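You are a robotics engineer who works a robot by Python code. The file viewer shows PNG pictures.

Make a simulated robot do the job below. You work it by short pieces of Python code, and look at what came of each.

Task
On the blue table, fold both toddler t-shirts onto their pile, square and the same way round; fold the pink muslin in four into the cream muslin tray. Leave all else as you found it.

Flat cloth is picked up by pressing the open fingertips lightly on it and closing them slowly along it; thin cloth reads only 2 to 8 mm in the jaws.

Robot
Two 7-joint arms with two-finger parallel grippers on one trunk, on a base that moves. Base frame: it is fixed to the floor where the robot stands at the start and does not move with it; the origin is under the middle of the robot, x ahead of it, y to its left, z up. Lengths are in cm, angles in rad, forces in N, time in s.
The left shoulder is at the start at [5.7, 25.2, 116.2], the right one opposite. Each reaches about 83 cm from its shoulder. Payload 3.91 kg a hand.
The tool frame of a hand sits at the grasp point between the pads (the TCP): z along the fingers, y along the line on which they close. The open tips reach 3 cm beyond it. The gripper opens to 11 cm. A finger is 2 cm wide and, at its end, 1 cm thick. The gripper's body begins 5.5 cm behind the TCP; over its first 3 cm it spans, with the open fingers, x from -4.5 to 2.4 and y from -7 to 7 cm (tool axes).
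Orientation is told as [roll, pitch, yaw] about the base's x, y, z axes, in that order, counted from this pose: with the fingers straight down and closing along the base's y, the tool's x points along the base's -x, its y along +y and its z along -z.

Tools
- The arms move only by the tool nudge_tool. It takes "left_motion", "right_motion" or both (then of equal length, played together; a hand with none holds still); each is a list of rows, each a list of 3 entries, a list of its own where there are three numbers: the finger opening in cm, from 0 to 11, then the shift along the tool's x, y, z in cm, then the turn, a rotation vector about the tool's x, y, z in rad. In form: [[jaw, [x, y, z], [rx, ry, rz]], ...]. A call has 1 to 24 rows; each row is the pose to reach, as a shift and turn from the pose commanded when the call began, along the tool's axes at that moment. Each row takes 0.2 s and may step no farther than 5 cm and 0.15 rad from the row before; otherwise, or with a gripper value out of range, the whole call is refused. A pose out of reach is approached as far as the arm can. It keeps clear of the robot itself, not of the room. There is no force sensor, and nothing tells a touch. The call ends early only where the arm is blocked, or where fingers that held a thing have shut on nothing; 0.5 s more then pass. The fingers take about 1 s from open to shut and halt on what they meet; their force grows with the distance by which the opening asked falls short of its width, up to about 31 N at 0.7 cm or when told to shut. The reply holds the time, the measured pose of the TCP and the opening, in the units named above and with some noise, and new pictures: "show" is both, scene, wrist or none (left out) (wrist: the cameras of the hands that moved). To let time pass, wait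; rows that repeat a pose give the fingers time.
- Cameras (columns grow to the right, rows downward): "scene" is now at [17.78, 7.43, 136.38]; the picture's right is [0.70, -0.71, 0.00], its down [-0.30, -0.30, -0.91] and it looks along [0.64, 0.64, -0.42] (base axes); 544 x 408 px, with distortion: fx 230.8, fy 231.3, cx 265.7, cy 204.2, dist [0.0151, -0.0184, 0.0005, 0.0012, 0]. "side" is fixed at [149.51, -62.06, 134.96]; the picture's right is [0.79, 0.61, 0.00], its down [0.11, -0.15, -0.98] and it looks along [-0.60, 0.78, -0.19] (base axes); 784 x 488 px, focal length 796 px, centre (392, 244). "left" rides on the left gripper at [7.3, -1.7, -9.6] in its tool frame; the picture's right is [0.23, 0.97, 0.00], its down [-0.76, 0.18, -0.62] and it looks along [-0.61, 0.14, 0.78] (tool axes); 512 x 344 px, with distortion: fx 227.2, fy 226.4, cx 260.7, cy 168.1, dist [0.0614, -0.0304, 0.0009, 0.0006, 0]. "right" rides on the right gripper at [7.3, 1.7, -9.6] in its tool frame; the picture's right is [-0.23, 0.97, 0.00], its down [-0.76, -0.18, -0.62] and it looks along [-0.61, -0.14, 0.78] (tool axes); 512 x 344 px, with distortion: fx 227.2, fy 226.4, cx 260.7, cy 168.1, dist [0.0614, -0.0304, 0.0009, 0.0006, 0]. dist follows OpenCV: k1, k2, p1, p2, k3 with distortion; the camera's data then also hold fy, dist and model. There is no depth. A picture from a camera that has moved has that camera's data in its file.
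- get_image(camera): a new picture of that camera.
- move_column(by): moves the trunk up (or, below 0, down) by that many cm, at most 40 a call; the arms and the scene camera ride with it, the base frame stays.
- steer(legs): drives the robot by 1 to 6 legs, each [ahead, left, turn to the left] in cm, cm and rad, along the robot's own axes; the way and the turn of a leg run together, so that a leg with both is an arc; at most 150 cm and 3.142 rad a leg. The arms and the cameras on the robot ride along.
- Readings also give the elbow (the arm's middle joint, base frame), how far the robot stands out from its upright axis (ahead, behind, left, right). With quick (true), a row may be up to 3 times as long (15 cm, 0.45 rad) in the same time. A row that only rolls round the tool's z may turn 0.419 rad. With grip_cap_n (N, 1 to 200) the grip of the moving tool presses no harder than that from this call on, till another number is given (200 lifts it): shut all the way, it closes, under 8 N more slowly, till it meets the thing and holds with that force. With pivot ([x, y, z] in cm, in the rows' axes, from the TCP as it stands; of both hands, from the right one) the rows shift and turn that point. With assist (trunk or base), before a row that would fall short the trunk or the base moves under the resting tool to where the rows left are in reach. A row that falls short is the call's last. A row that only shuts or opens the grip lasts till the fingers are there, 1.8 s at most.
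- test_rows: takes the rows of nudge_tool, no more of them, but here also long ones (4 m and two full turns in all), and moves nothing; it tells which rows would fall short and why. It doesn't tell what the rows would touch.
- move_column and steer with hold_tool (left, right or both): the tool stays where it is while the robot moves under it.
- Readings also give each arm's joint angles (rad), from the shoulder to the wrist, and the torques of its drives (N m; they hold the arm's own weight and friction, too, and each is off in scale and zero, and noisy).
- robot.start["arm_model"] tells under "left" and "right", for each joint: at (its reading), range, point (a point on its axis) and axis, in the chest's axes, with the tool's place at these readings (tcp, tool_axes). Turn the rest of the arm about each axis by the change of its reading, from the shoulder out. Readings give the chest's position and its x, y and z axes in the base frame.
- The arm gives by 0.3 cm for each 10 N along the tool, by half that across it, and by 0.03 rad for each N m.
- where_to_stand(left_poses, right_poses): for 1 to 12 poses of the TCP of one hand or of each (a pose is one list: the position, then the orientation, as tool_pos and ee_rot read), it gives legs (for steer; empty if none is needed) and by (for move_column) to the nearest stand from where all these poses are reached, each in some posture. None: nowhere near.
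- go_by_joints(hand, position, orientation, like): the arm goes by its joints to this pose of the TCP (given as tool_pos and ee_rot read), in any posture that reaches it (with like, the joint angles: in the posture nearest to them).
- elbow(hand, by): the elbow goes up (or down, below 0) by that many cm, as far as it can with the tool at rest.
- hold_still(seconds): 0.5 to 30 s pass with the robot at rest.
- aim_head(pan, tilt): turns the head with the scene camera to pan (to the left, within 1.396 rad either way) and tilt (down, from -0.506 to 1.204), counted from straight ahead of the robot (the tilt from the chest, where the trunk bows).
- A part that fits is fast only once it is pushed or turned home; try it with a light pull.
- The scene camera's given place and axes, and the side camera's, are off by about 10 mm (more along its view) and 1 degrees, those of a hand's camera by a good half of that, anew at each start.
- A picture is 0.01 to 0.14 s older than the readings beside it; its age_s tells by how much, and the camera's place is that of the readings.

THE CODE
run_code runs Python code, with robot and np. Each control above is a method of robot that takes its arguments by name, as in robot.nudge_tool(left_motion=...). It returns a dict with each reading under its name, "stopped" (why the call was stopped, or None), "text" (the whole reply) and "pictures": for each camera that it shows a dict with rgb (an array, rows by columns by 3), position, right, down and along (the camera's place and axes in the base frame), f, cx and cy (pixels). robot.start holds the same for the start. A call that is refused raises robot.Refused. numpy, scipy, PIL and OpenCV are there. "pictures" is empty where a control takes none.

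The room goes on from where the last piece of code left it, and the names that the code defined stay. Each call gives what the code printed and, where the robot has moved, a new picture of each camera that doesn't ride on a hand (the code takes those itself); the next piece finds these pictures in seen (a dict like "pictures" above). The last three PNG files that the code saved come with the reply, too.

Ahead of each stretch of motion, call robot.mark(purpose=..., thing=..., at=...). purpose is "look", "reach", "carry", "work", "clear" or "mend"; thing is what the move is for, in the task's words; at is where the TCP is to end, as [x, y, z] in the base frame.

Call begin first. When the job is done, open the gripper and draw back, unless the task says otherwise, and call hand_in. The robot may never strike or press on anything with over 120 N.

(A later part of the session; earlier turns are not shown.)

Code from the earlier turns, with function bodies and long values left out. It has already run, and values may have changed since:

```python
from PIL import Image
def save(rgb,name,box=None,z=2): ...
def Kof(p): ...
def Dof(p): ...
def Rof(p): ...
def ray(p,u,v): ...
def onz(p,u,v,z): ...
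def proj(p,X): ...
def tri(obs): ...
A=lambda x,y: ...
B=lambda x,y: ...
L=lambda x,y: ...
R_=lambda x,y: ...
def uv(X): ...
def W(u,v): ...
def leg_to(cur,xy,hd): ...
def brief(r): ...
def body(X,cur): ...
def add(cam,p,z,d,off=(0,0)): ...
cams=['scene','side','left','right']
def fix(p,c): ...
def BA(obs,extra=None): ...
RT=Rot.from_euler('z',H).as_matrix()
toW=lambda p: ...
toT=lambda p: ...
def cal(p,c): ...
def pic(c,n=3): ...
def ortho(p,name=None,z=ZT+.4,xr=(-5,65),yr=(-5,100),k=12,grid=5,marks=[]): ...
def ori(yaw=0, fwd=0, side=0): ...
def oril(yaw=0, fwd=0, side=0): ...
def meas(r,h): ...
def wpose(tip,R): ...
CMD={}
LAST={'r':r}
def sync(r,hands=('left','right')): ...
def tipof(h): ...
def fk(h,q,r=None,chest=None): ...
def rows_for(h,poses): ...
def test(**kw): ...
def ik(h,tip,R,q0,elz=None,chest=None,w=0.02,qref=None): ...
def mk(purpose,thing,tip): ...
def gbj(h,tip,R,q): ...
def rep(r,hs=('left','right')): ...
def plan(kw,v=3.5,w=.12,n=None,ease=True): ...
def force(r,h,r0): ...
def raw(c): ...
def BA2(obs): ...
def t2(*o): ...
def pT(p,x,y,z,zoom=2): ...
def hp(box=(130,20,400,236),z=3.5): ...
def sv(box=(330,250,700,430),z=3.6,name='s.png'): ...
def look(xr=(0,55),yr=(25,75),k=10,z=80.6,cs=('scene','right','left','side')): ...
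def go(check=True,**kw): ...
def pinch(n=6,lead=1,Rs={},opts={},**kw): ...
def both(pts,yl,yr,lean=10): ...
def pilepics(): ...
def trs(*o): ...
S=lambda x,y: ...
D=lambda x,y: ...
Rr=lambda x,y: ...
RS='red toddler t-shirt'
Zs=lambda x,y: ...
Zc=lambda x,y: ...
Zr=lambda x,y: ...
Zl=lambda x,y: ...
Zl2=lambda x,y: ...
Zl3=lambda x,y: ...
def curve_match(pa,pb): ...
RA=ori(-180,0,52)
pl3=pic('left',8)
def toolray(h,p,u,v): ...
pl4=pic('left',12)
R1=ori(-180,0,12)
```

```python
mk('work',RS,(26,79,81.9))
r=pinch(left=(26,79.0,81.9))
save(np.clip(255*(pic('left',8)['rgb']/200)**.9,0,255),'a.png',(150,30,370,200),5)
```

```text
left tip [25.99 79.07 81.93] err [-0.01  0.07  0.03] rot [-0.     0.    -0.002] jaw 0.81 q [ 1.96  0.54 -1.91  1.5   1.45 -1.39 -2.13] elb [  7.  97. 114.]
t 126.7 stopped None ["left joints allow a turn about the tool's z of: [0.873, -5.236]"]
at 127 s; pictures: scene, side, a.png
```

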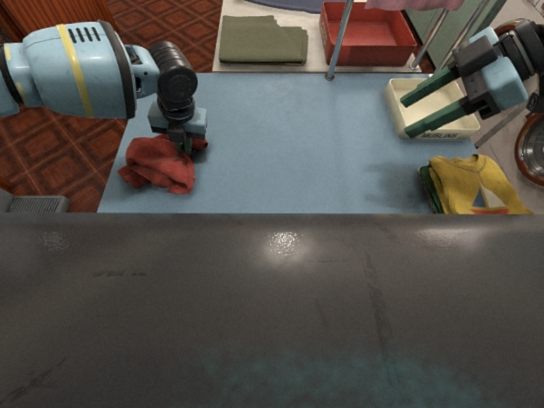

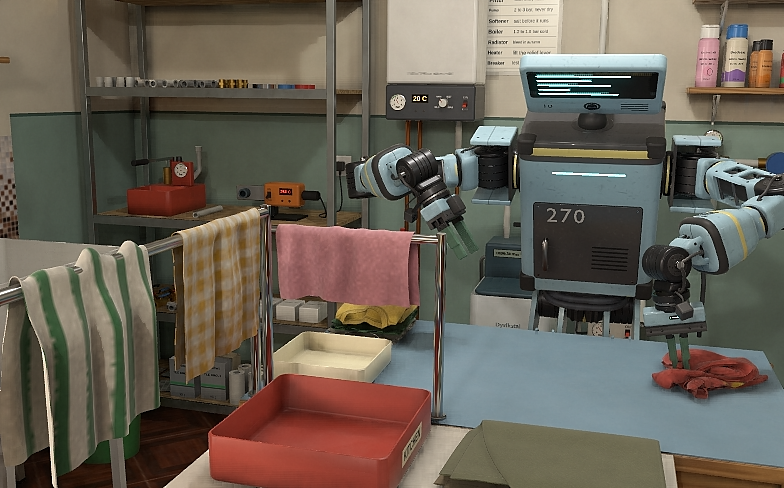

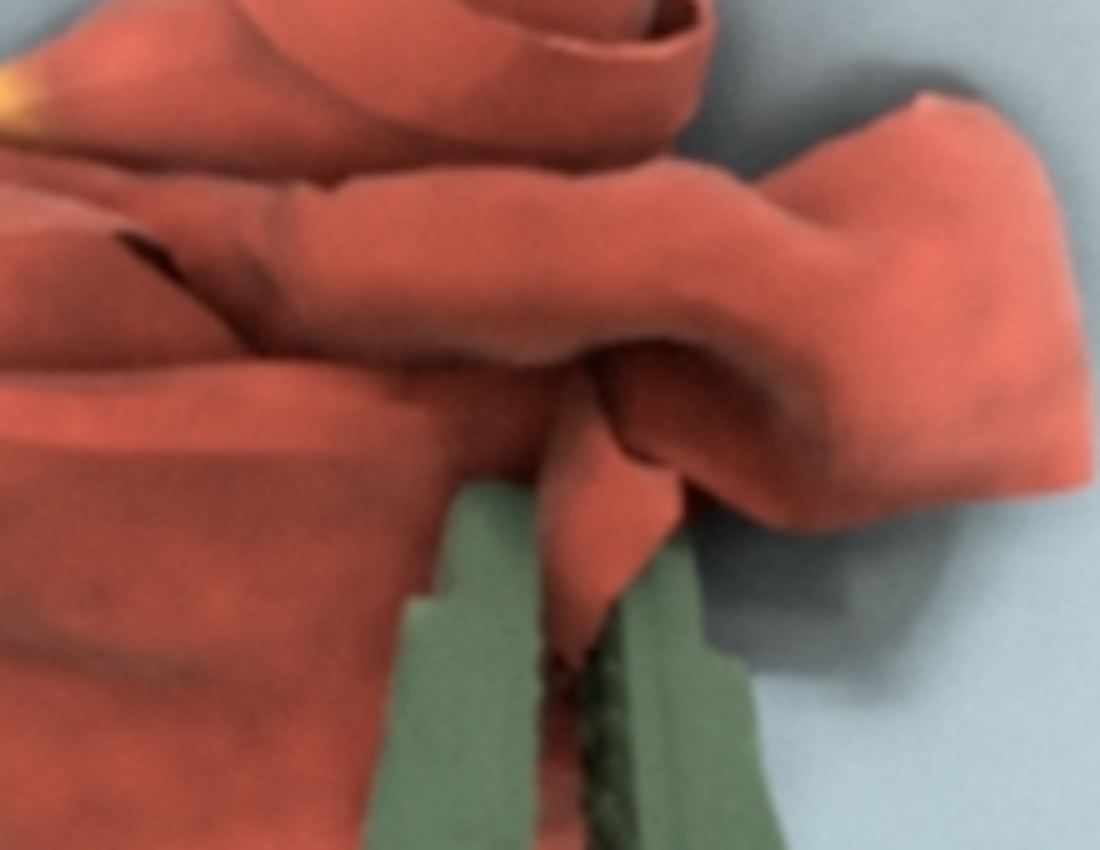

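```python
mk('work',RS,(24,64,116))
r=go(v=3,left=[((26,79.5,90),ori(-180,0,8),0),((25,77,100),ori(-165,0,0),0)])
def three(sb=(540,170,784,420),cb=(60,0,330,215)):
    P={c:pic(c,5) for c in cams}
    save(255*(P['side']['rgb']/255)**.75,'a.png',sb,4.2);save(np.clip(255*(P['scene']['rgb']/210)**.8,0,255),'b.png',cb,4.5)
    Image.fromarray(np.concatenate([np.clip(255*(P[c]['rgb'][:250]/220)**.85,0,255).astype(np.uint8) for c in ('left','right')],0)).resize((1280,1250),Image.BICUBIC).save('c.png');return P
P=three()
```

```text
left tip [ 24.98  77.07 100.04] err [-0.02  0.07  0.04] rot [-0.001 -0.004  0.   ] jaw 0.76 q [ 2.22  0.67 -1.73  1.64  1.75 -1.54 -1.92] elb [  5. 100. 122.]
t 128.8 stopped None ["left joints allow a turn about the tool's z of: [1.047, -5.061]"]
at 129 s; pictures: scene, side, a.png, b.png, c.png
```

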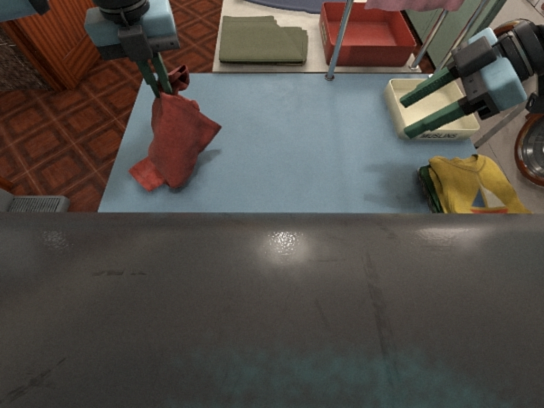

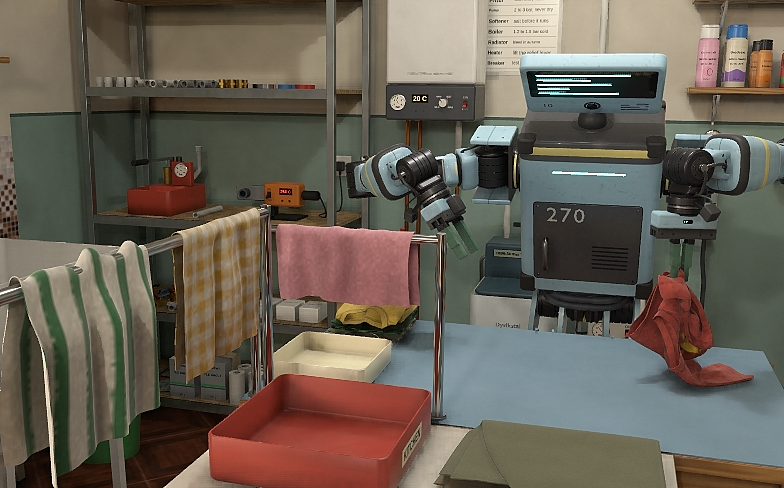

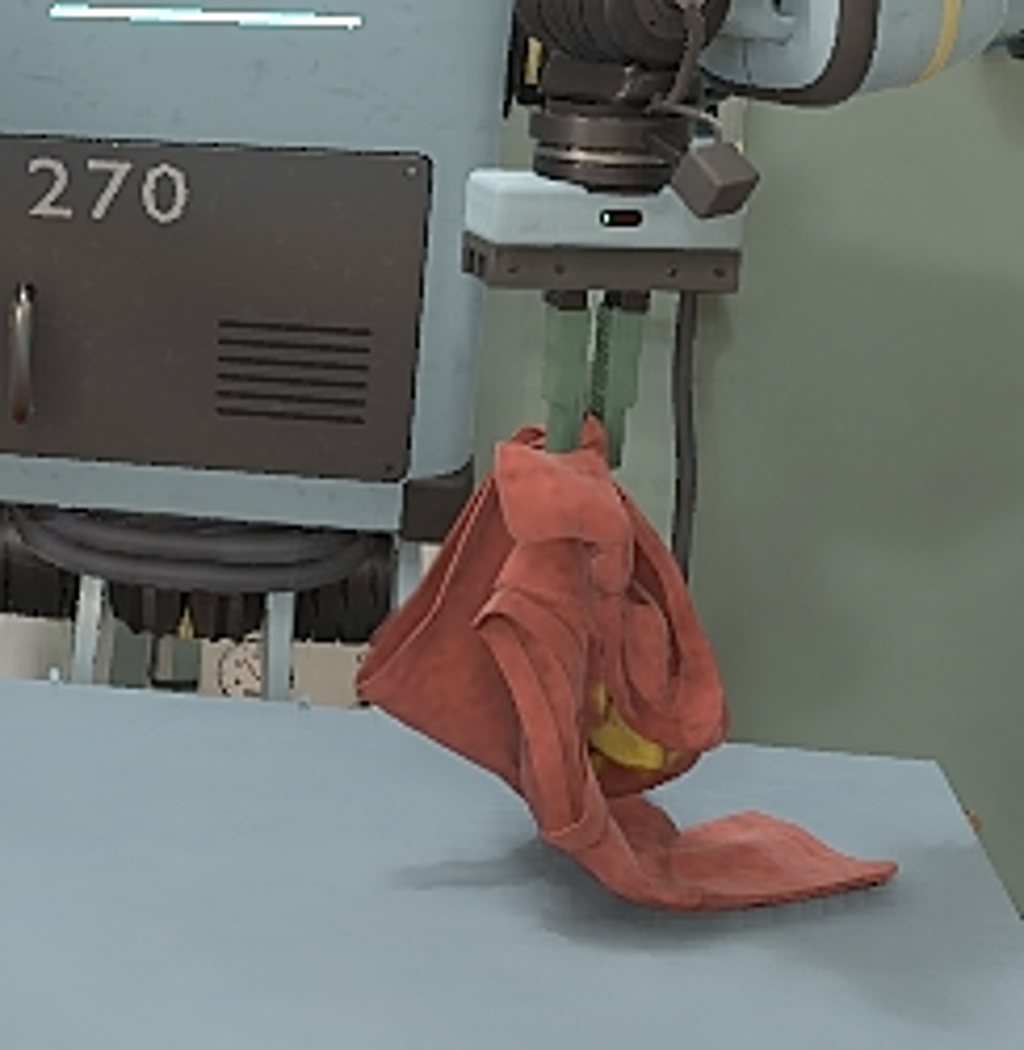

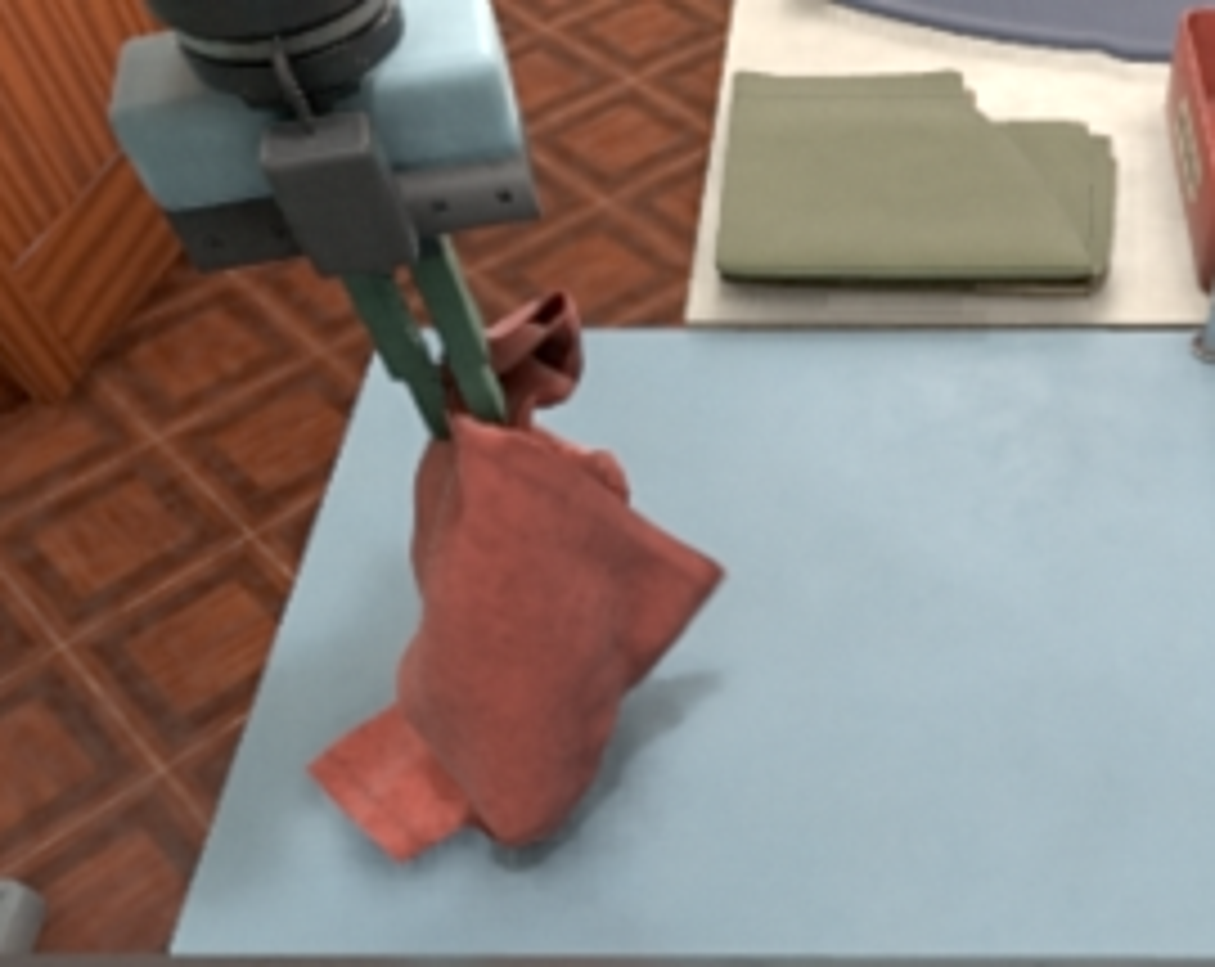

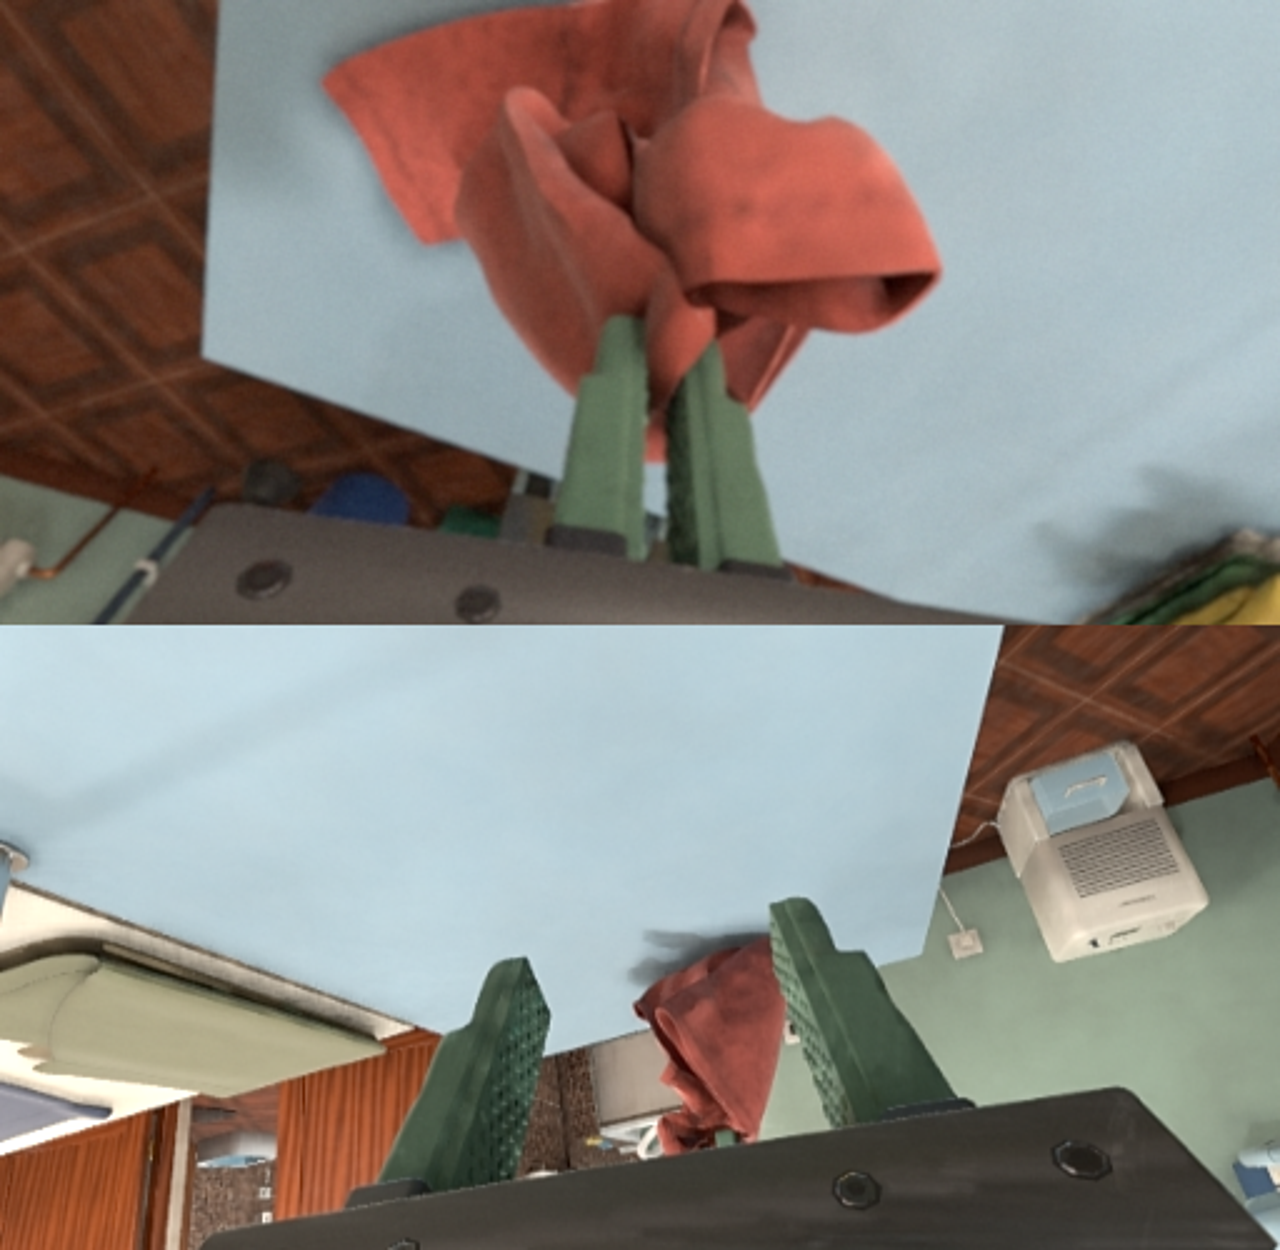

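```python
def mkmap(P,sb=(540,170),cb=(60,0)):
    return (lambda x,y:(P['side'],sb[0]+(x+.5)/4.2-.5,sb[1]+(y+.5)/4.2-.5)),(lambda x,y:(P['scene'],cb[0]+(x+.5)/4.5-.5,cb[1]+(y+.5)/4.5-.5)),(lambda x,y:(P['left'],(x+.5)/2.5-.5,(y+.5)/2.5-.5)),(lambda x,y:(P['right'],(x+.5)/2.5-.5,(y-625+.5)/2.5-.5))
SD,SC,LC,RC=mkmap(P)
print('B',trs(SD(358,690),SC(725,571)),trs(SD(358,690),SC(725,571),RC(636,1003)))
save(np.clip(255*(P['right']['rgb']/220)**.85,0,255),'a.png',(240,115,325,220),10)
save(np.clip(255*(P['scene']['rgb']/220)**.85,0,255),'b.png',(145,85,235,195),10)
```

```text
B (array([27.3, 67.3, 88.7]), [0.5, 0.5]) (array([28.8, 67.2, 88.3]), [0.8, 1.1, 0.9])
at 129 s; pictures: a.png, b.png
```

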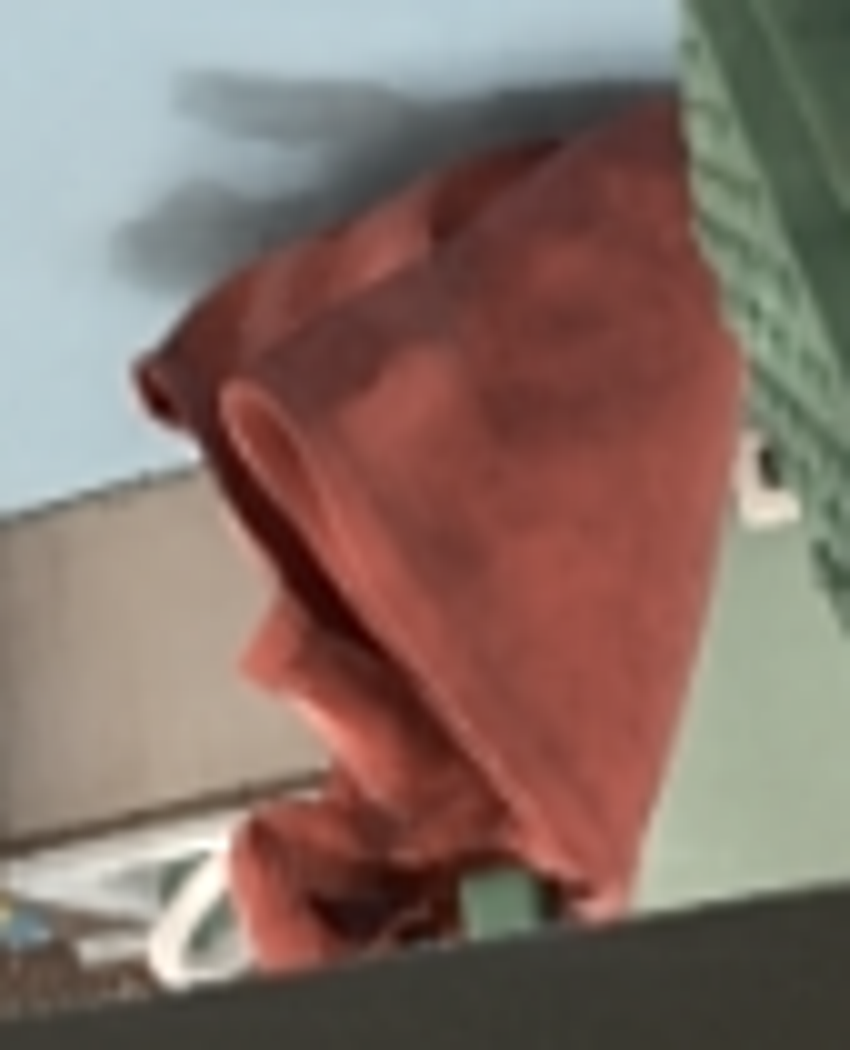

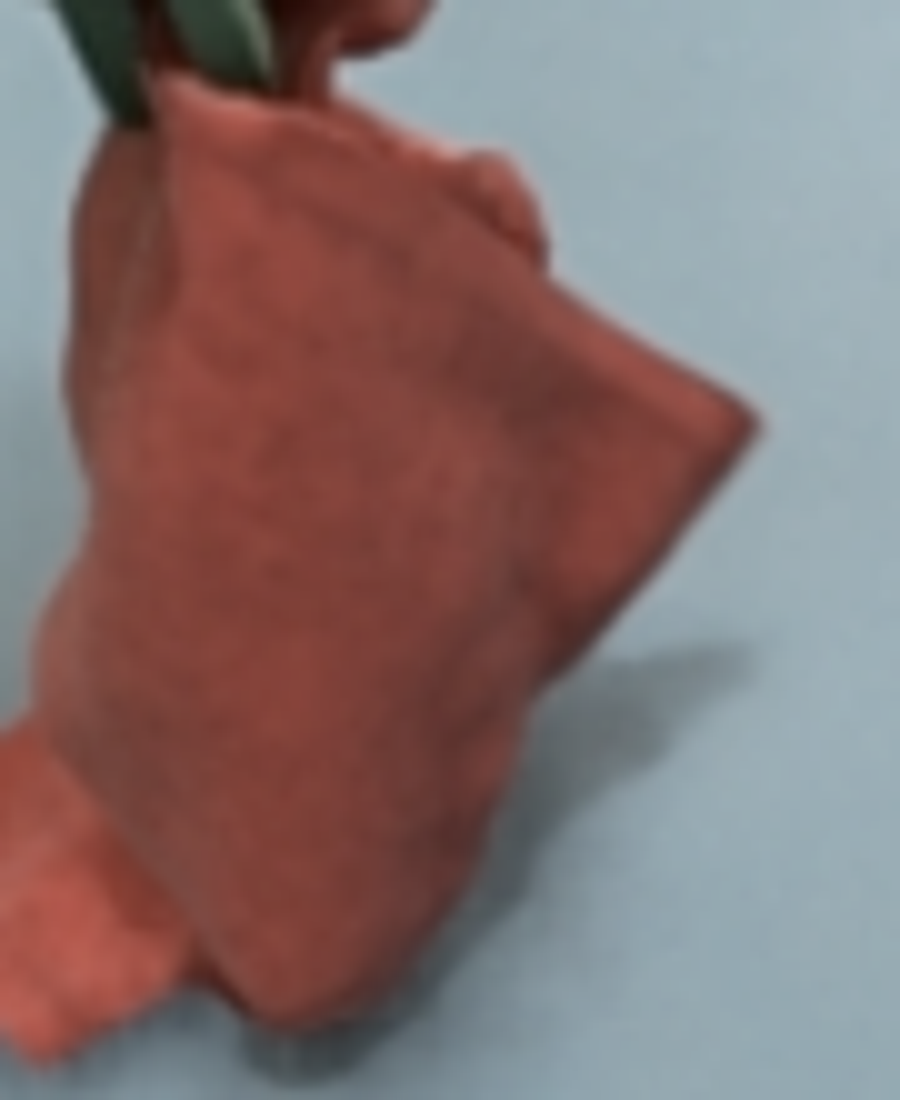

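```python
Bc=np.array([27.3,67.3,88.7]);RB=oril(90,55);hem=-RB[:,0];seam=RB[:,2];print(hem,seam)
tB=Bc+2*hem+2.8*seam
mk('reach',RS,tB)
r=go(right=[((22,50,99),oril(88,48),5),(tB-6.5*seam,RB,4.5)])
P=three()
```

```text
[0.    0.574 0.819] [ 0.     0.819 -0.574]
right tip [27.29 65.42 92.49] err [-0.01  0.    0.03] rot [0.002 0.003 0.001] jaw 4.62 q [ 1.58  0.31 -1.25  1.34  1.81 -0.91 -0.84] elb [  7.  24. 104.]
t 132.3 stopped None ["right joints allow a turn about the tool's z of: [4.363, -2.094]"]
at 133 s; pictures: scene, side, a.png, b.png, c.png
```

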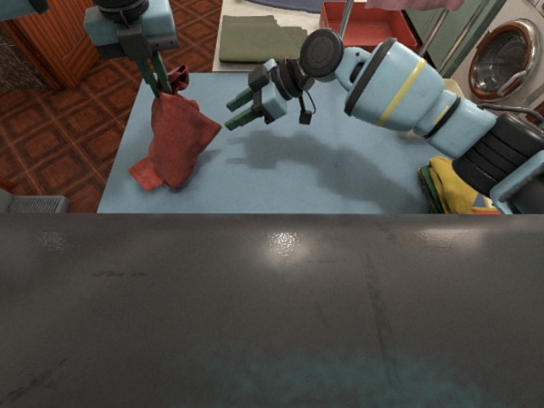

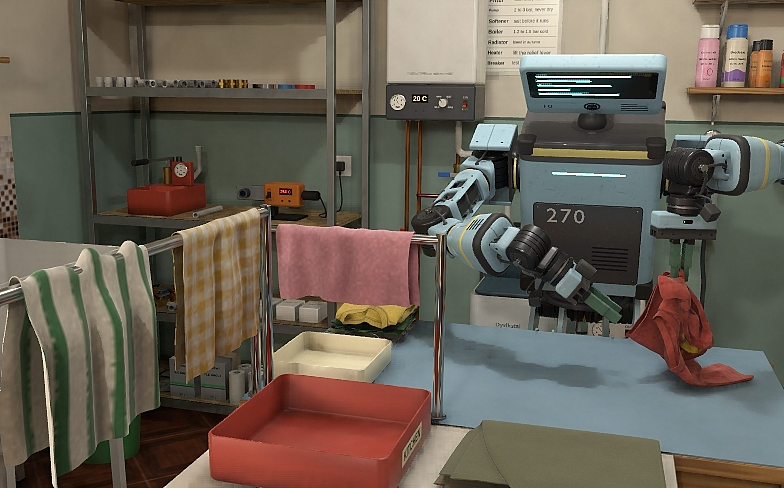

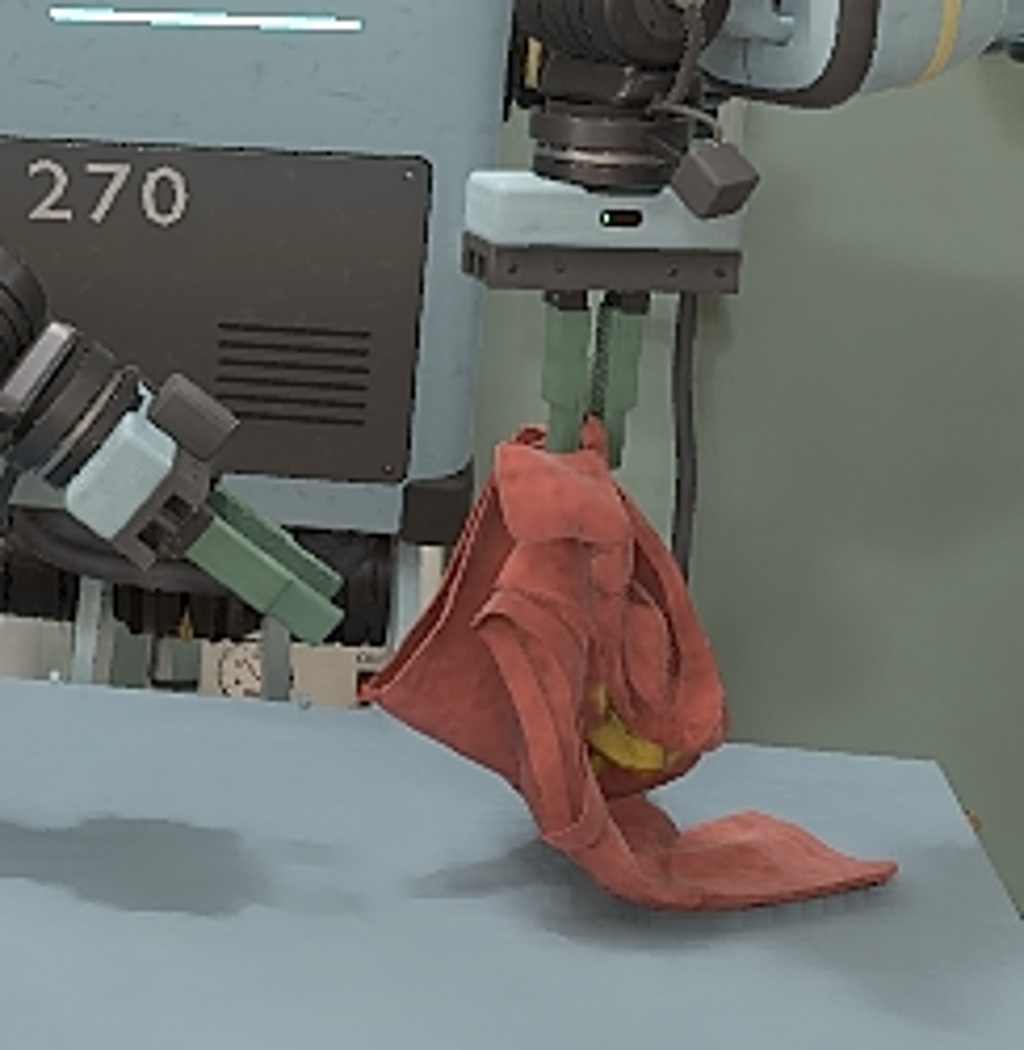

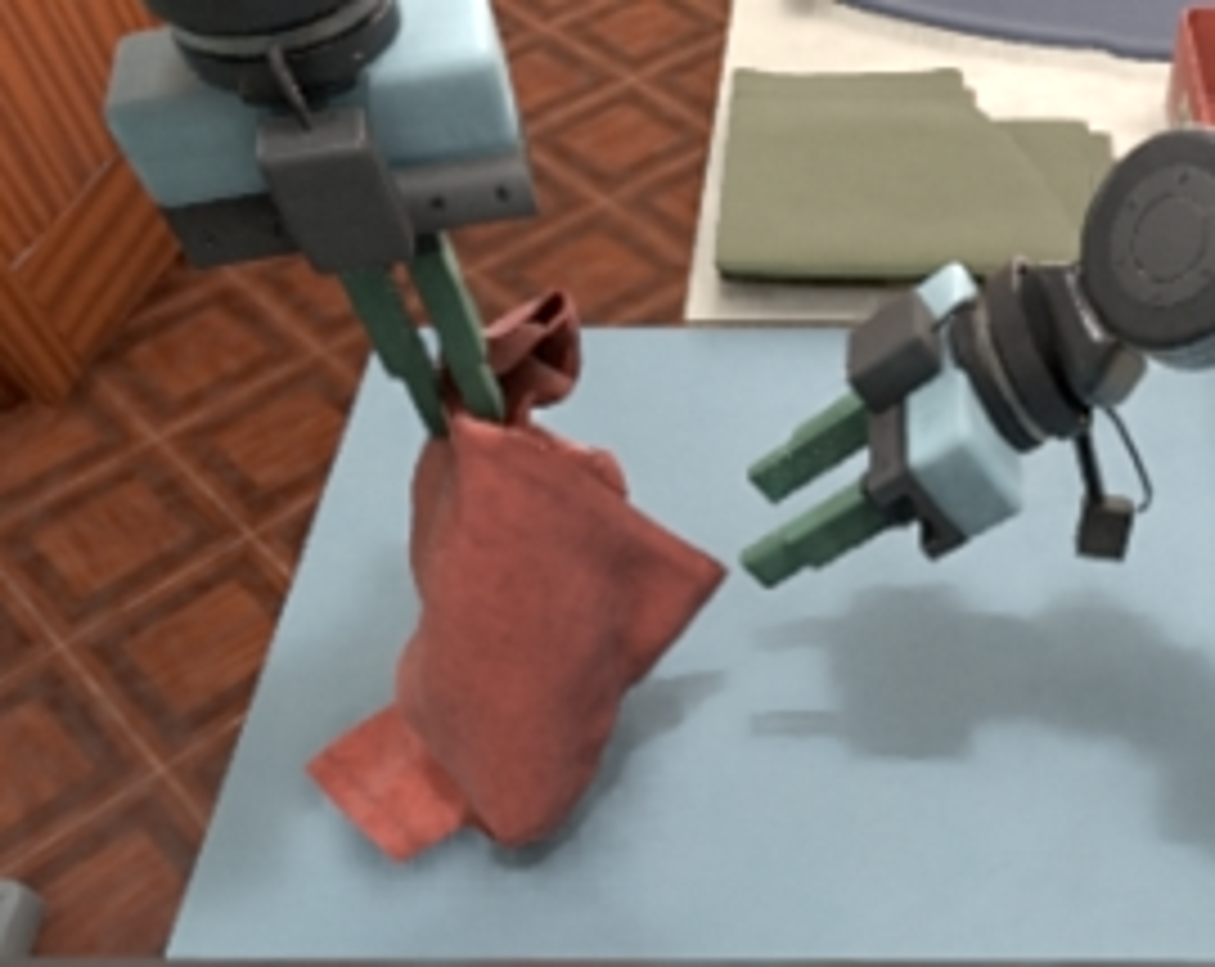

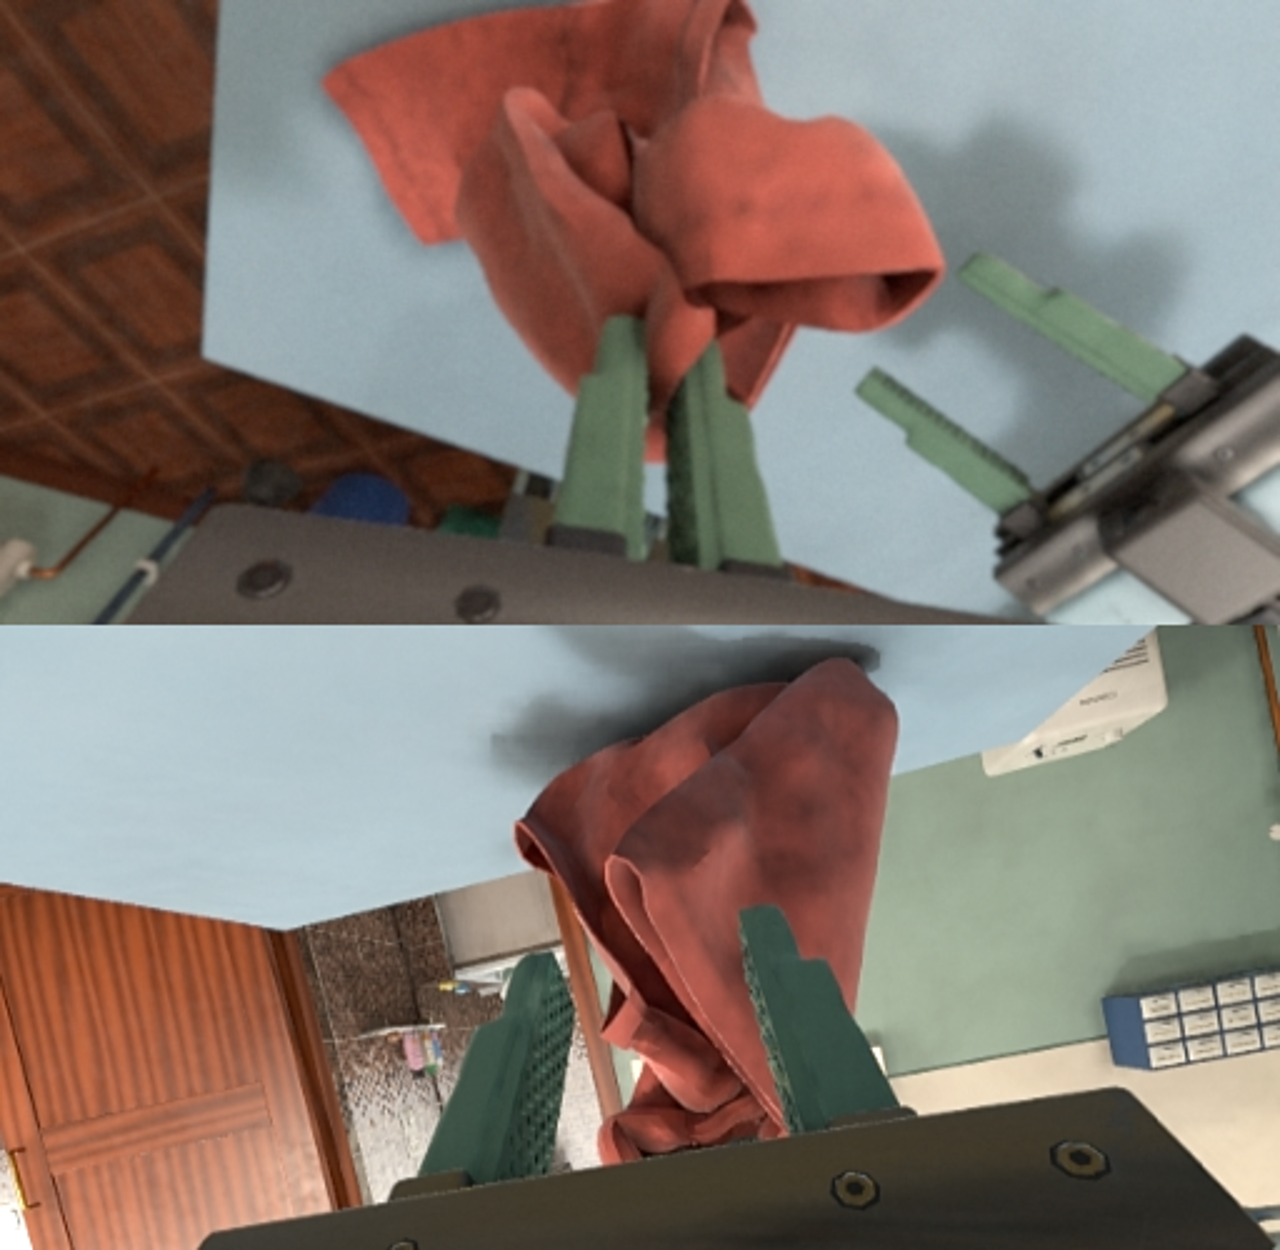

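```python
SD,SC,LC,RC=mkmap(P)
Bc,e=trs(SD(358,692),SC(726,571),RC(614,857));print(Bc,e)
o,d=toolray('right',*RC(614,857));zt=(RB.T@(Bc-CMD['right'][0]))[2];Bt=o+d*(zt-o[2])/d[2];print(Bt)
Bc=CMD['right'][0]+RB@Bt
tB=Bc+1.9*hem+2.9*seam+[-.5,0,0];print(tB)
r=go(n=[4,1,3],ease=False,right=[(tB,RB,4.5),(tB,RB,4.0),(tB,RB,0)])
save(np.clip(255*(pic('right')['rgb']/220)**.85,0,255),'c.png',(130,0,400,230),4);sv((580,250,760,400),6);
```

```text
[27.7 67.3 88.8] [0.5, 0.5, 0.4]
[ 1.665 -0.634  6.643]
[27.434 70.911 88.901]
right tip [27.42 70.91 88.98] err [-0.02  0.    0.08] rot [0.002 0.003 0.001] jaw 0.25 q [ 1.55  0.15 -1.29  1.17  1.78 -0.85 -0.89] elb [  7.  29. 103.]
t 139.3 stopped None ["right joints allow a turn about the tool's z of: [4.363, -2.094]"]
at 140 s; pictures: scene, side, c.png, s.png
```

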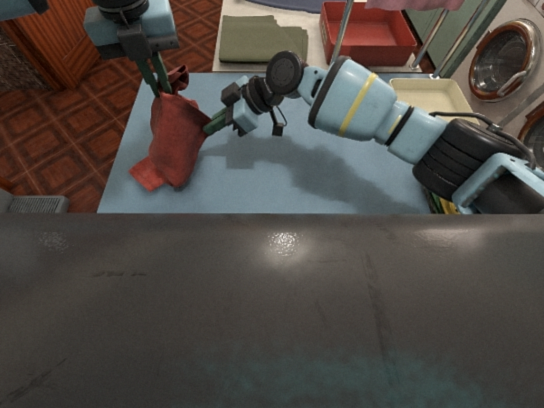

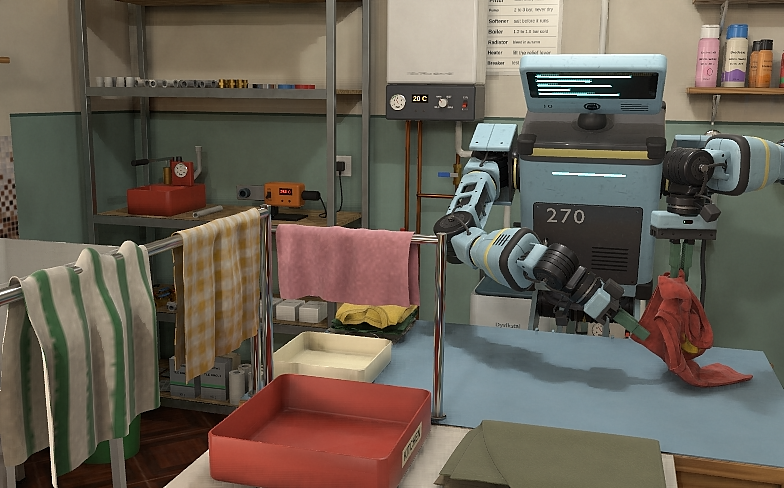

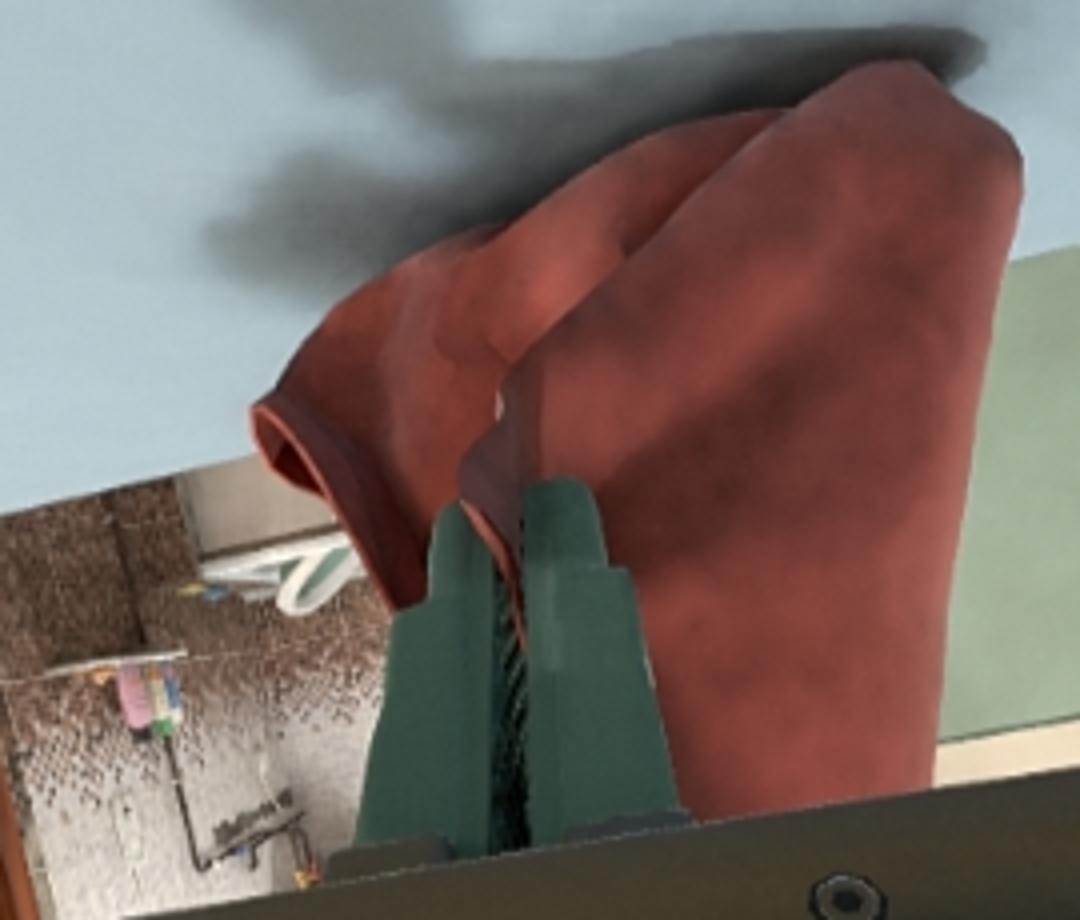

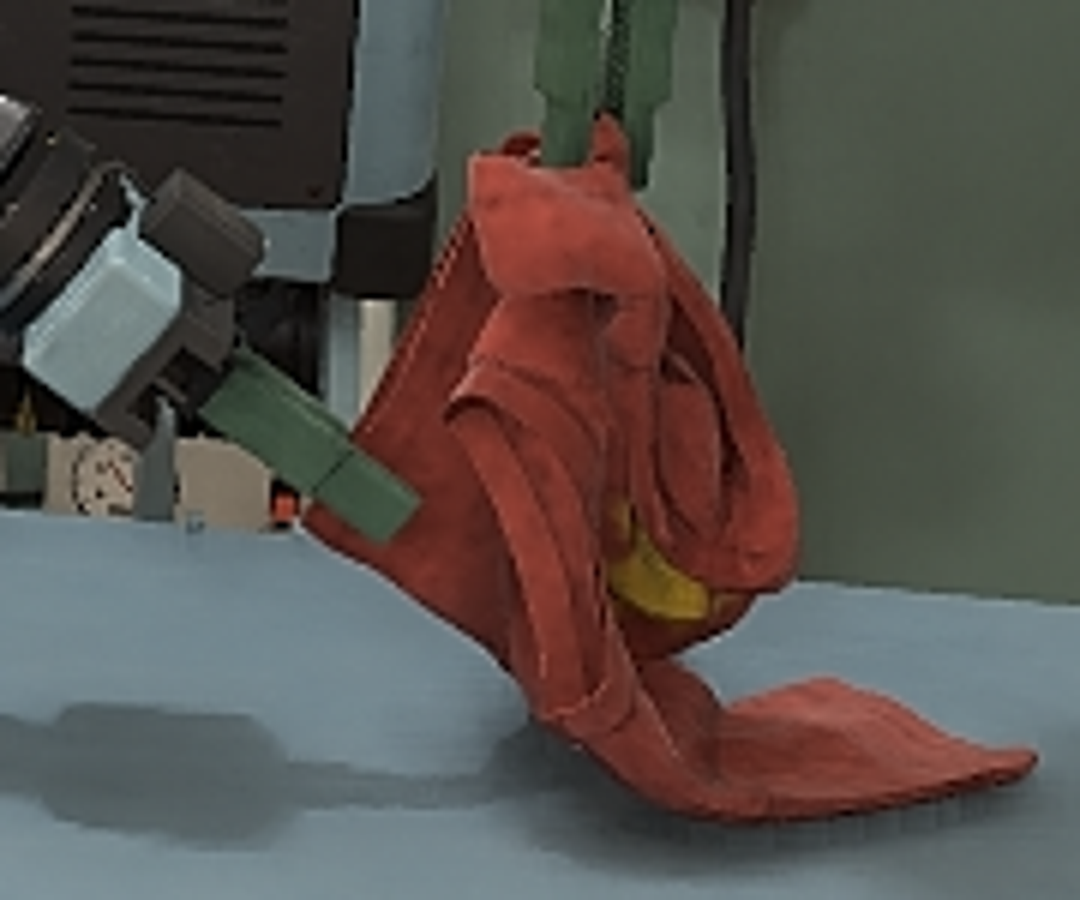

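```python
mk('work',RS,(28,46,127))
kw=dict(right=[((27,66,98),oril(90,45),0),((27,65,101),oril(90,40,-5),0),((27.5,57,113),oril(90,22,-28),0),((28,46,127),oril(90,0,-45),0)],
        left=[((25,77,100),ori(-165),0),((25,77.5,100.5),ori(-162),5),((24,85,106),oril(-125,10),5),((25,82,106),oril(-95,35),5)])
r=go(n=[4,3,7,7],ease=False,**kw)
def three(sb=(500,110,744,420),cb=(130,0,400,215)):
    P={c:pic(c,5) for c in cams}
    save(255*(P['side']['rgb']/255)**.75,'a.png',sb,4.2);save(np.clip(255*(P['scene']['rgb']/210)**.8,0,255),'b.png',cb,4.5)
    Image.fromarray(np.concatenate([np.clip(255*(P[c]['rgb'][:250]/220)**.85,0,255).astype(np.uint8) for c in ('left','right')],0)).resize((1280,1250),Image.BICUBIC).save('c.png');return P,mkmap(P,sb[:2],cb[:2])
P,(SD,SC,LC,RC)=three()
```

```text
right tip [ 27.99  45.98 127.06] err [-0.01 -0.02  0.06] rot [ 0.002  0.    -0.   ] jaw 0.25 q [ 2.54  0.5  -1.44  1.72  1.37 -1.6  -0.38] elb [  3.  18. 132.]
left tip [ 24.92  82.12 106.05] err [-0.08  0.12  0.05] rot [0.    0.003 0.003] jaw 4.96 q [ 2.22  0.97 -1.66  1.51  2.24 -1.4  -1.13] elb [ -2. 108. 121.]
t 144.5 stopped None ["left joints allow a turn about the tool's z of: [1.92, -4.363]", "right joints allow a turn about the tool's z of: [3.491, -2.618]"]
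at 145 s; pictures: scene, side, a.png, b.png, c.png
```

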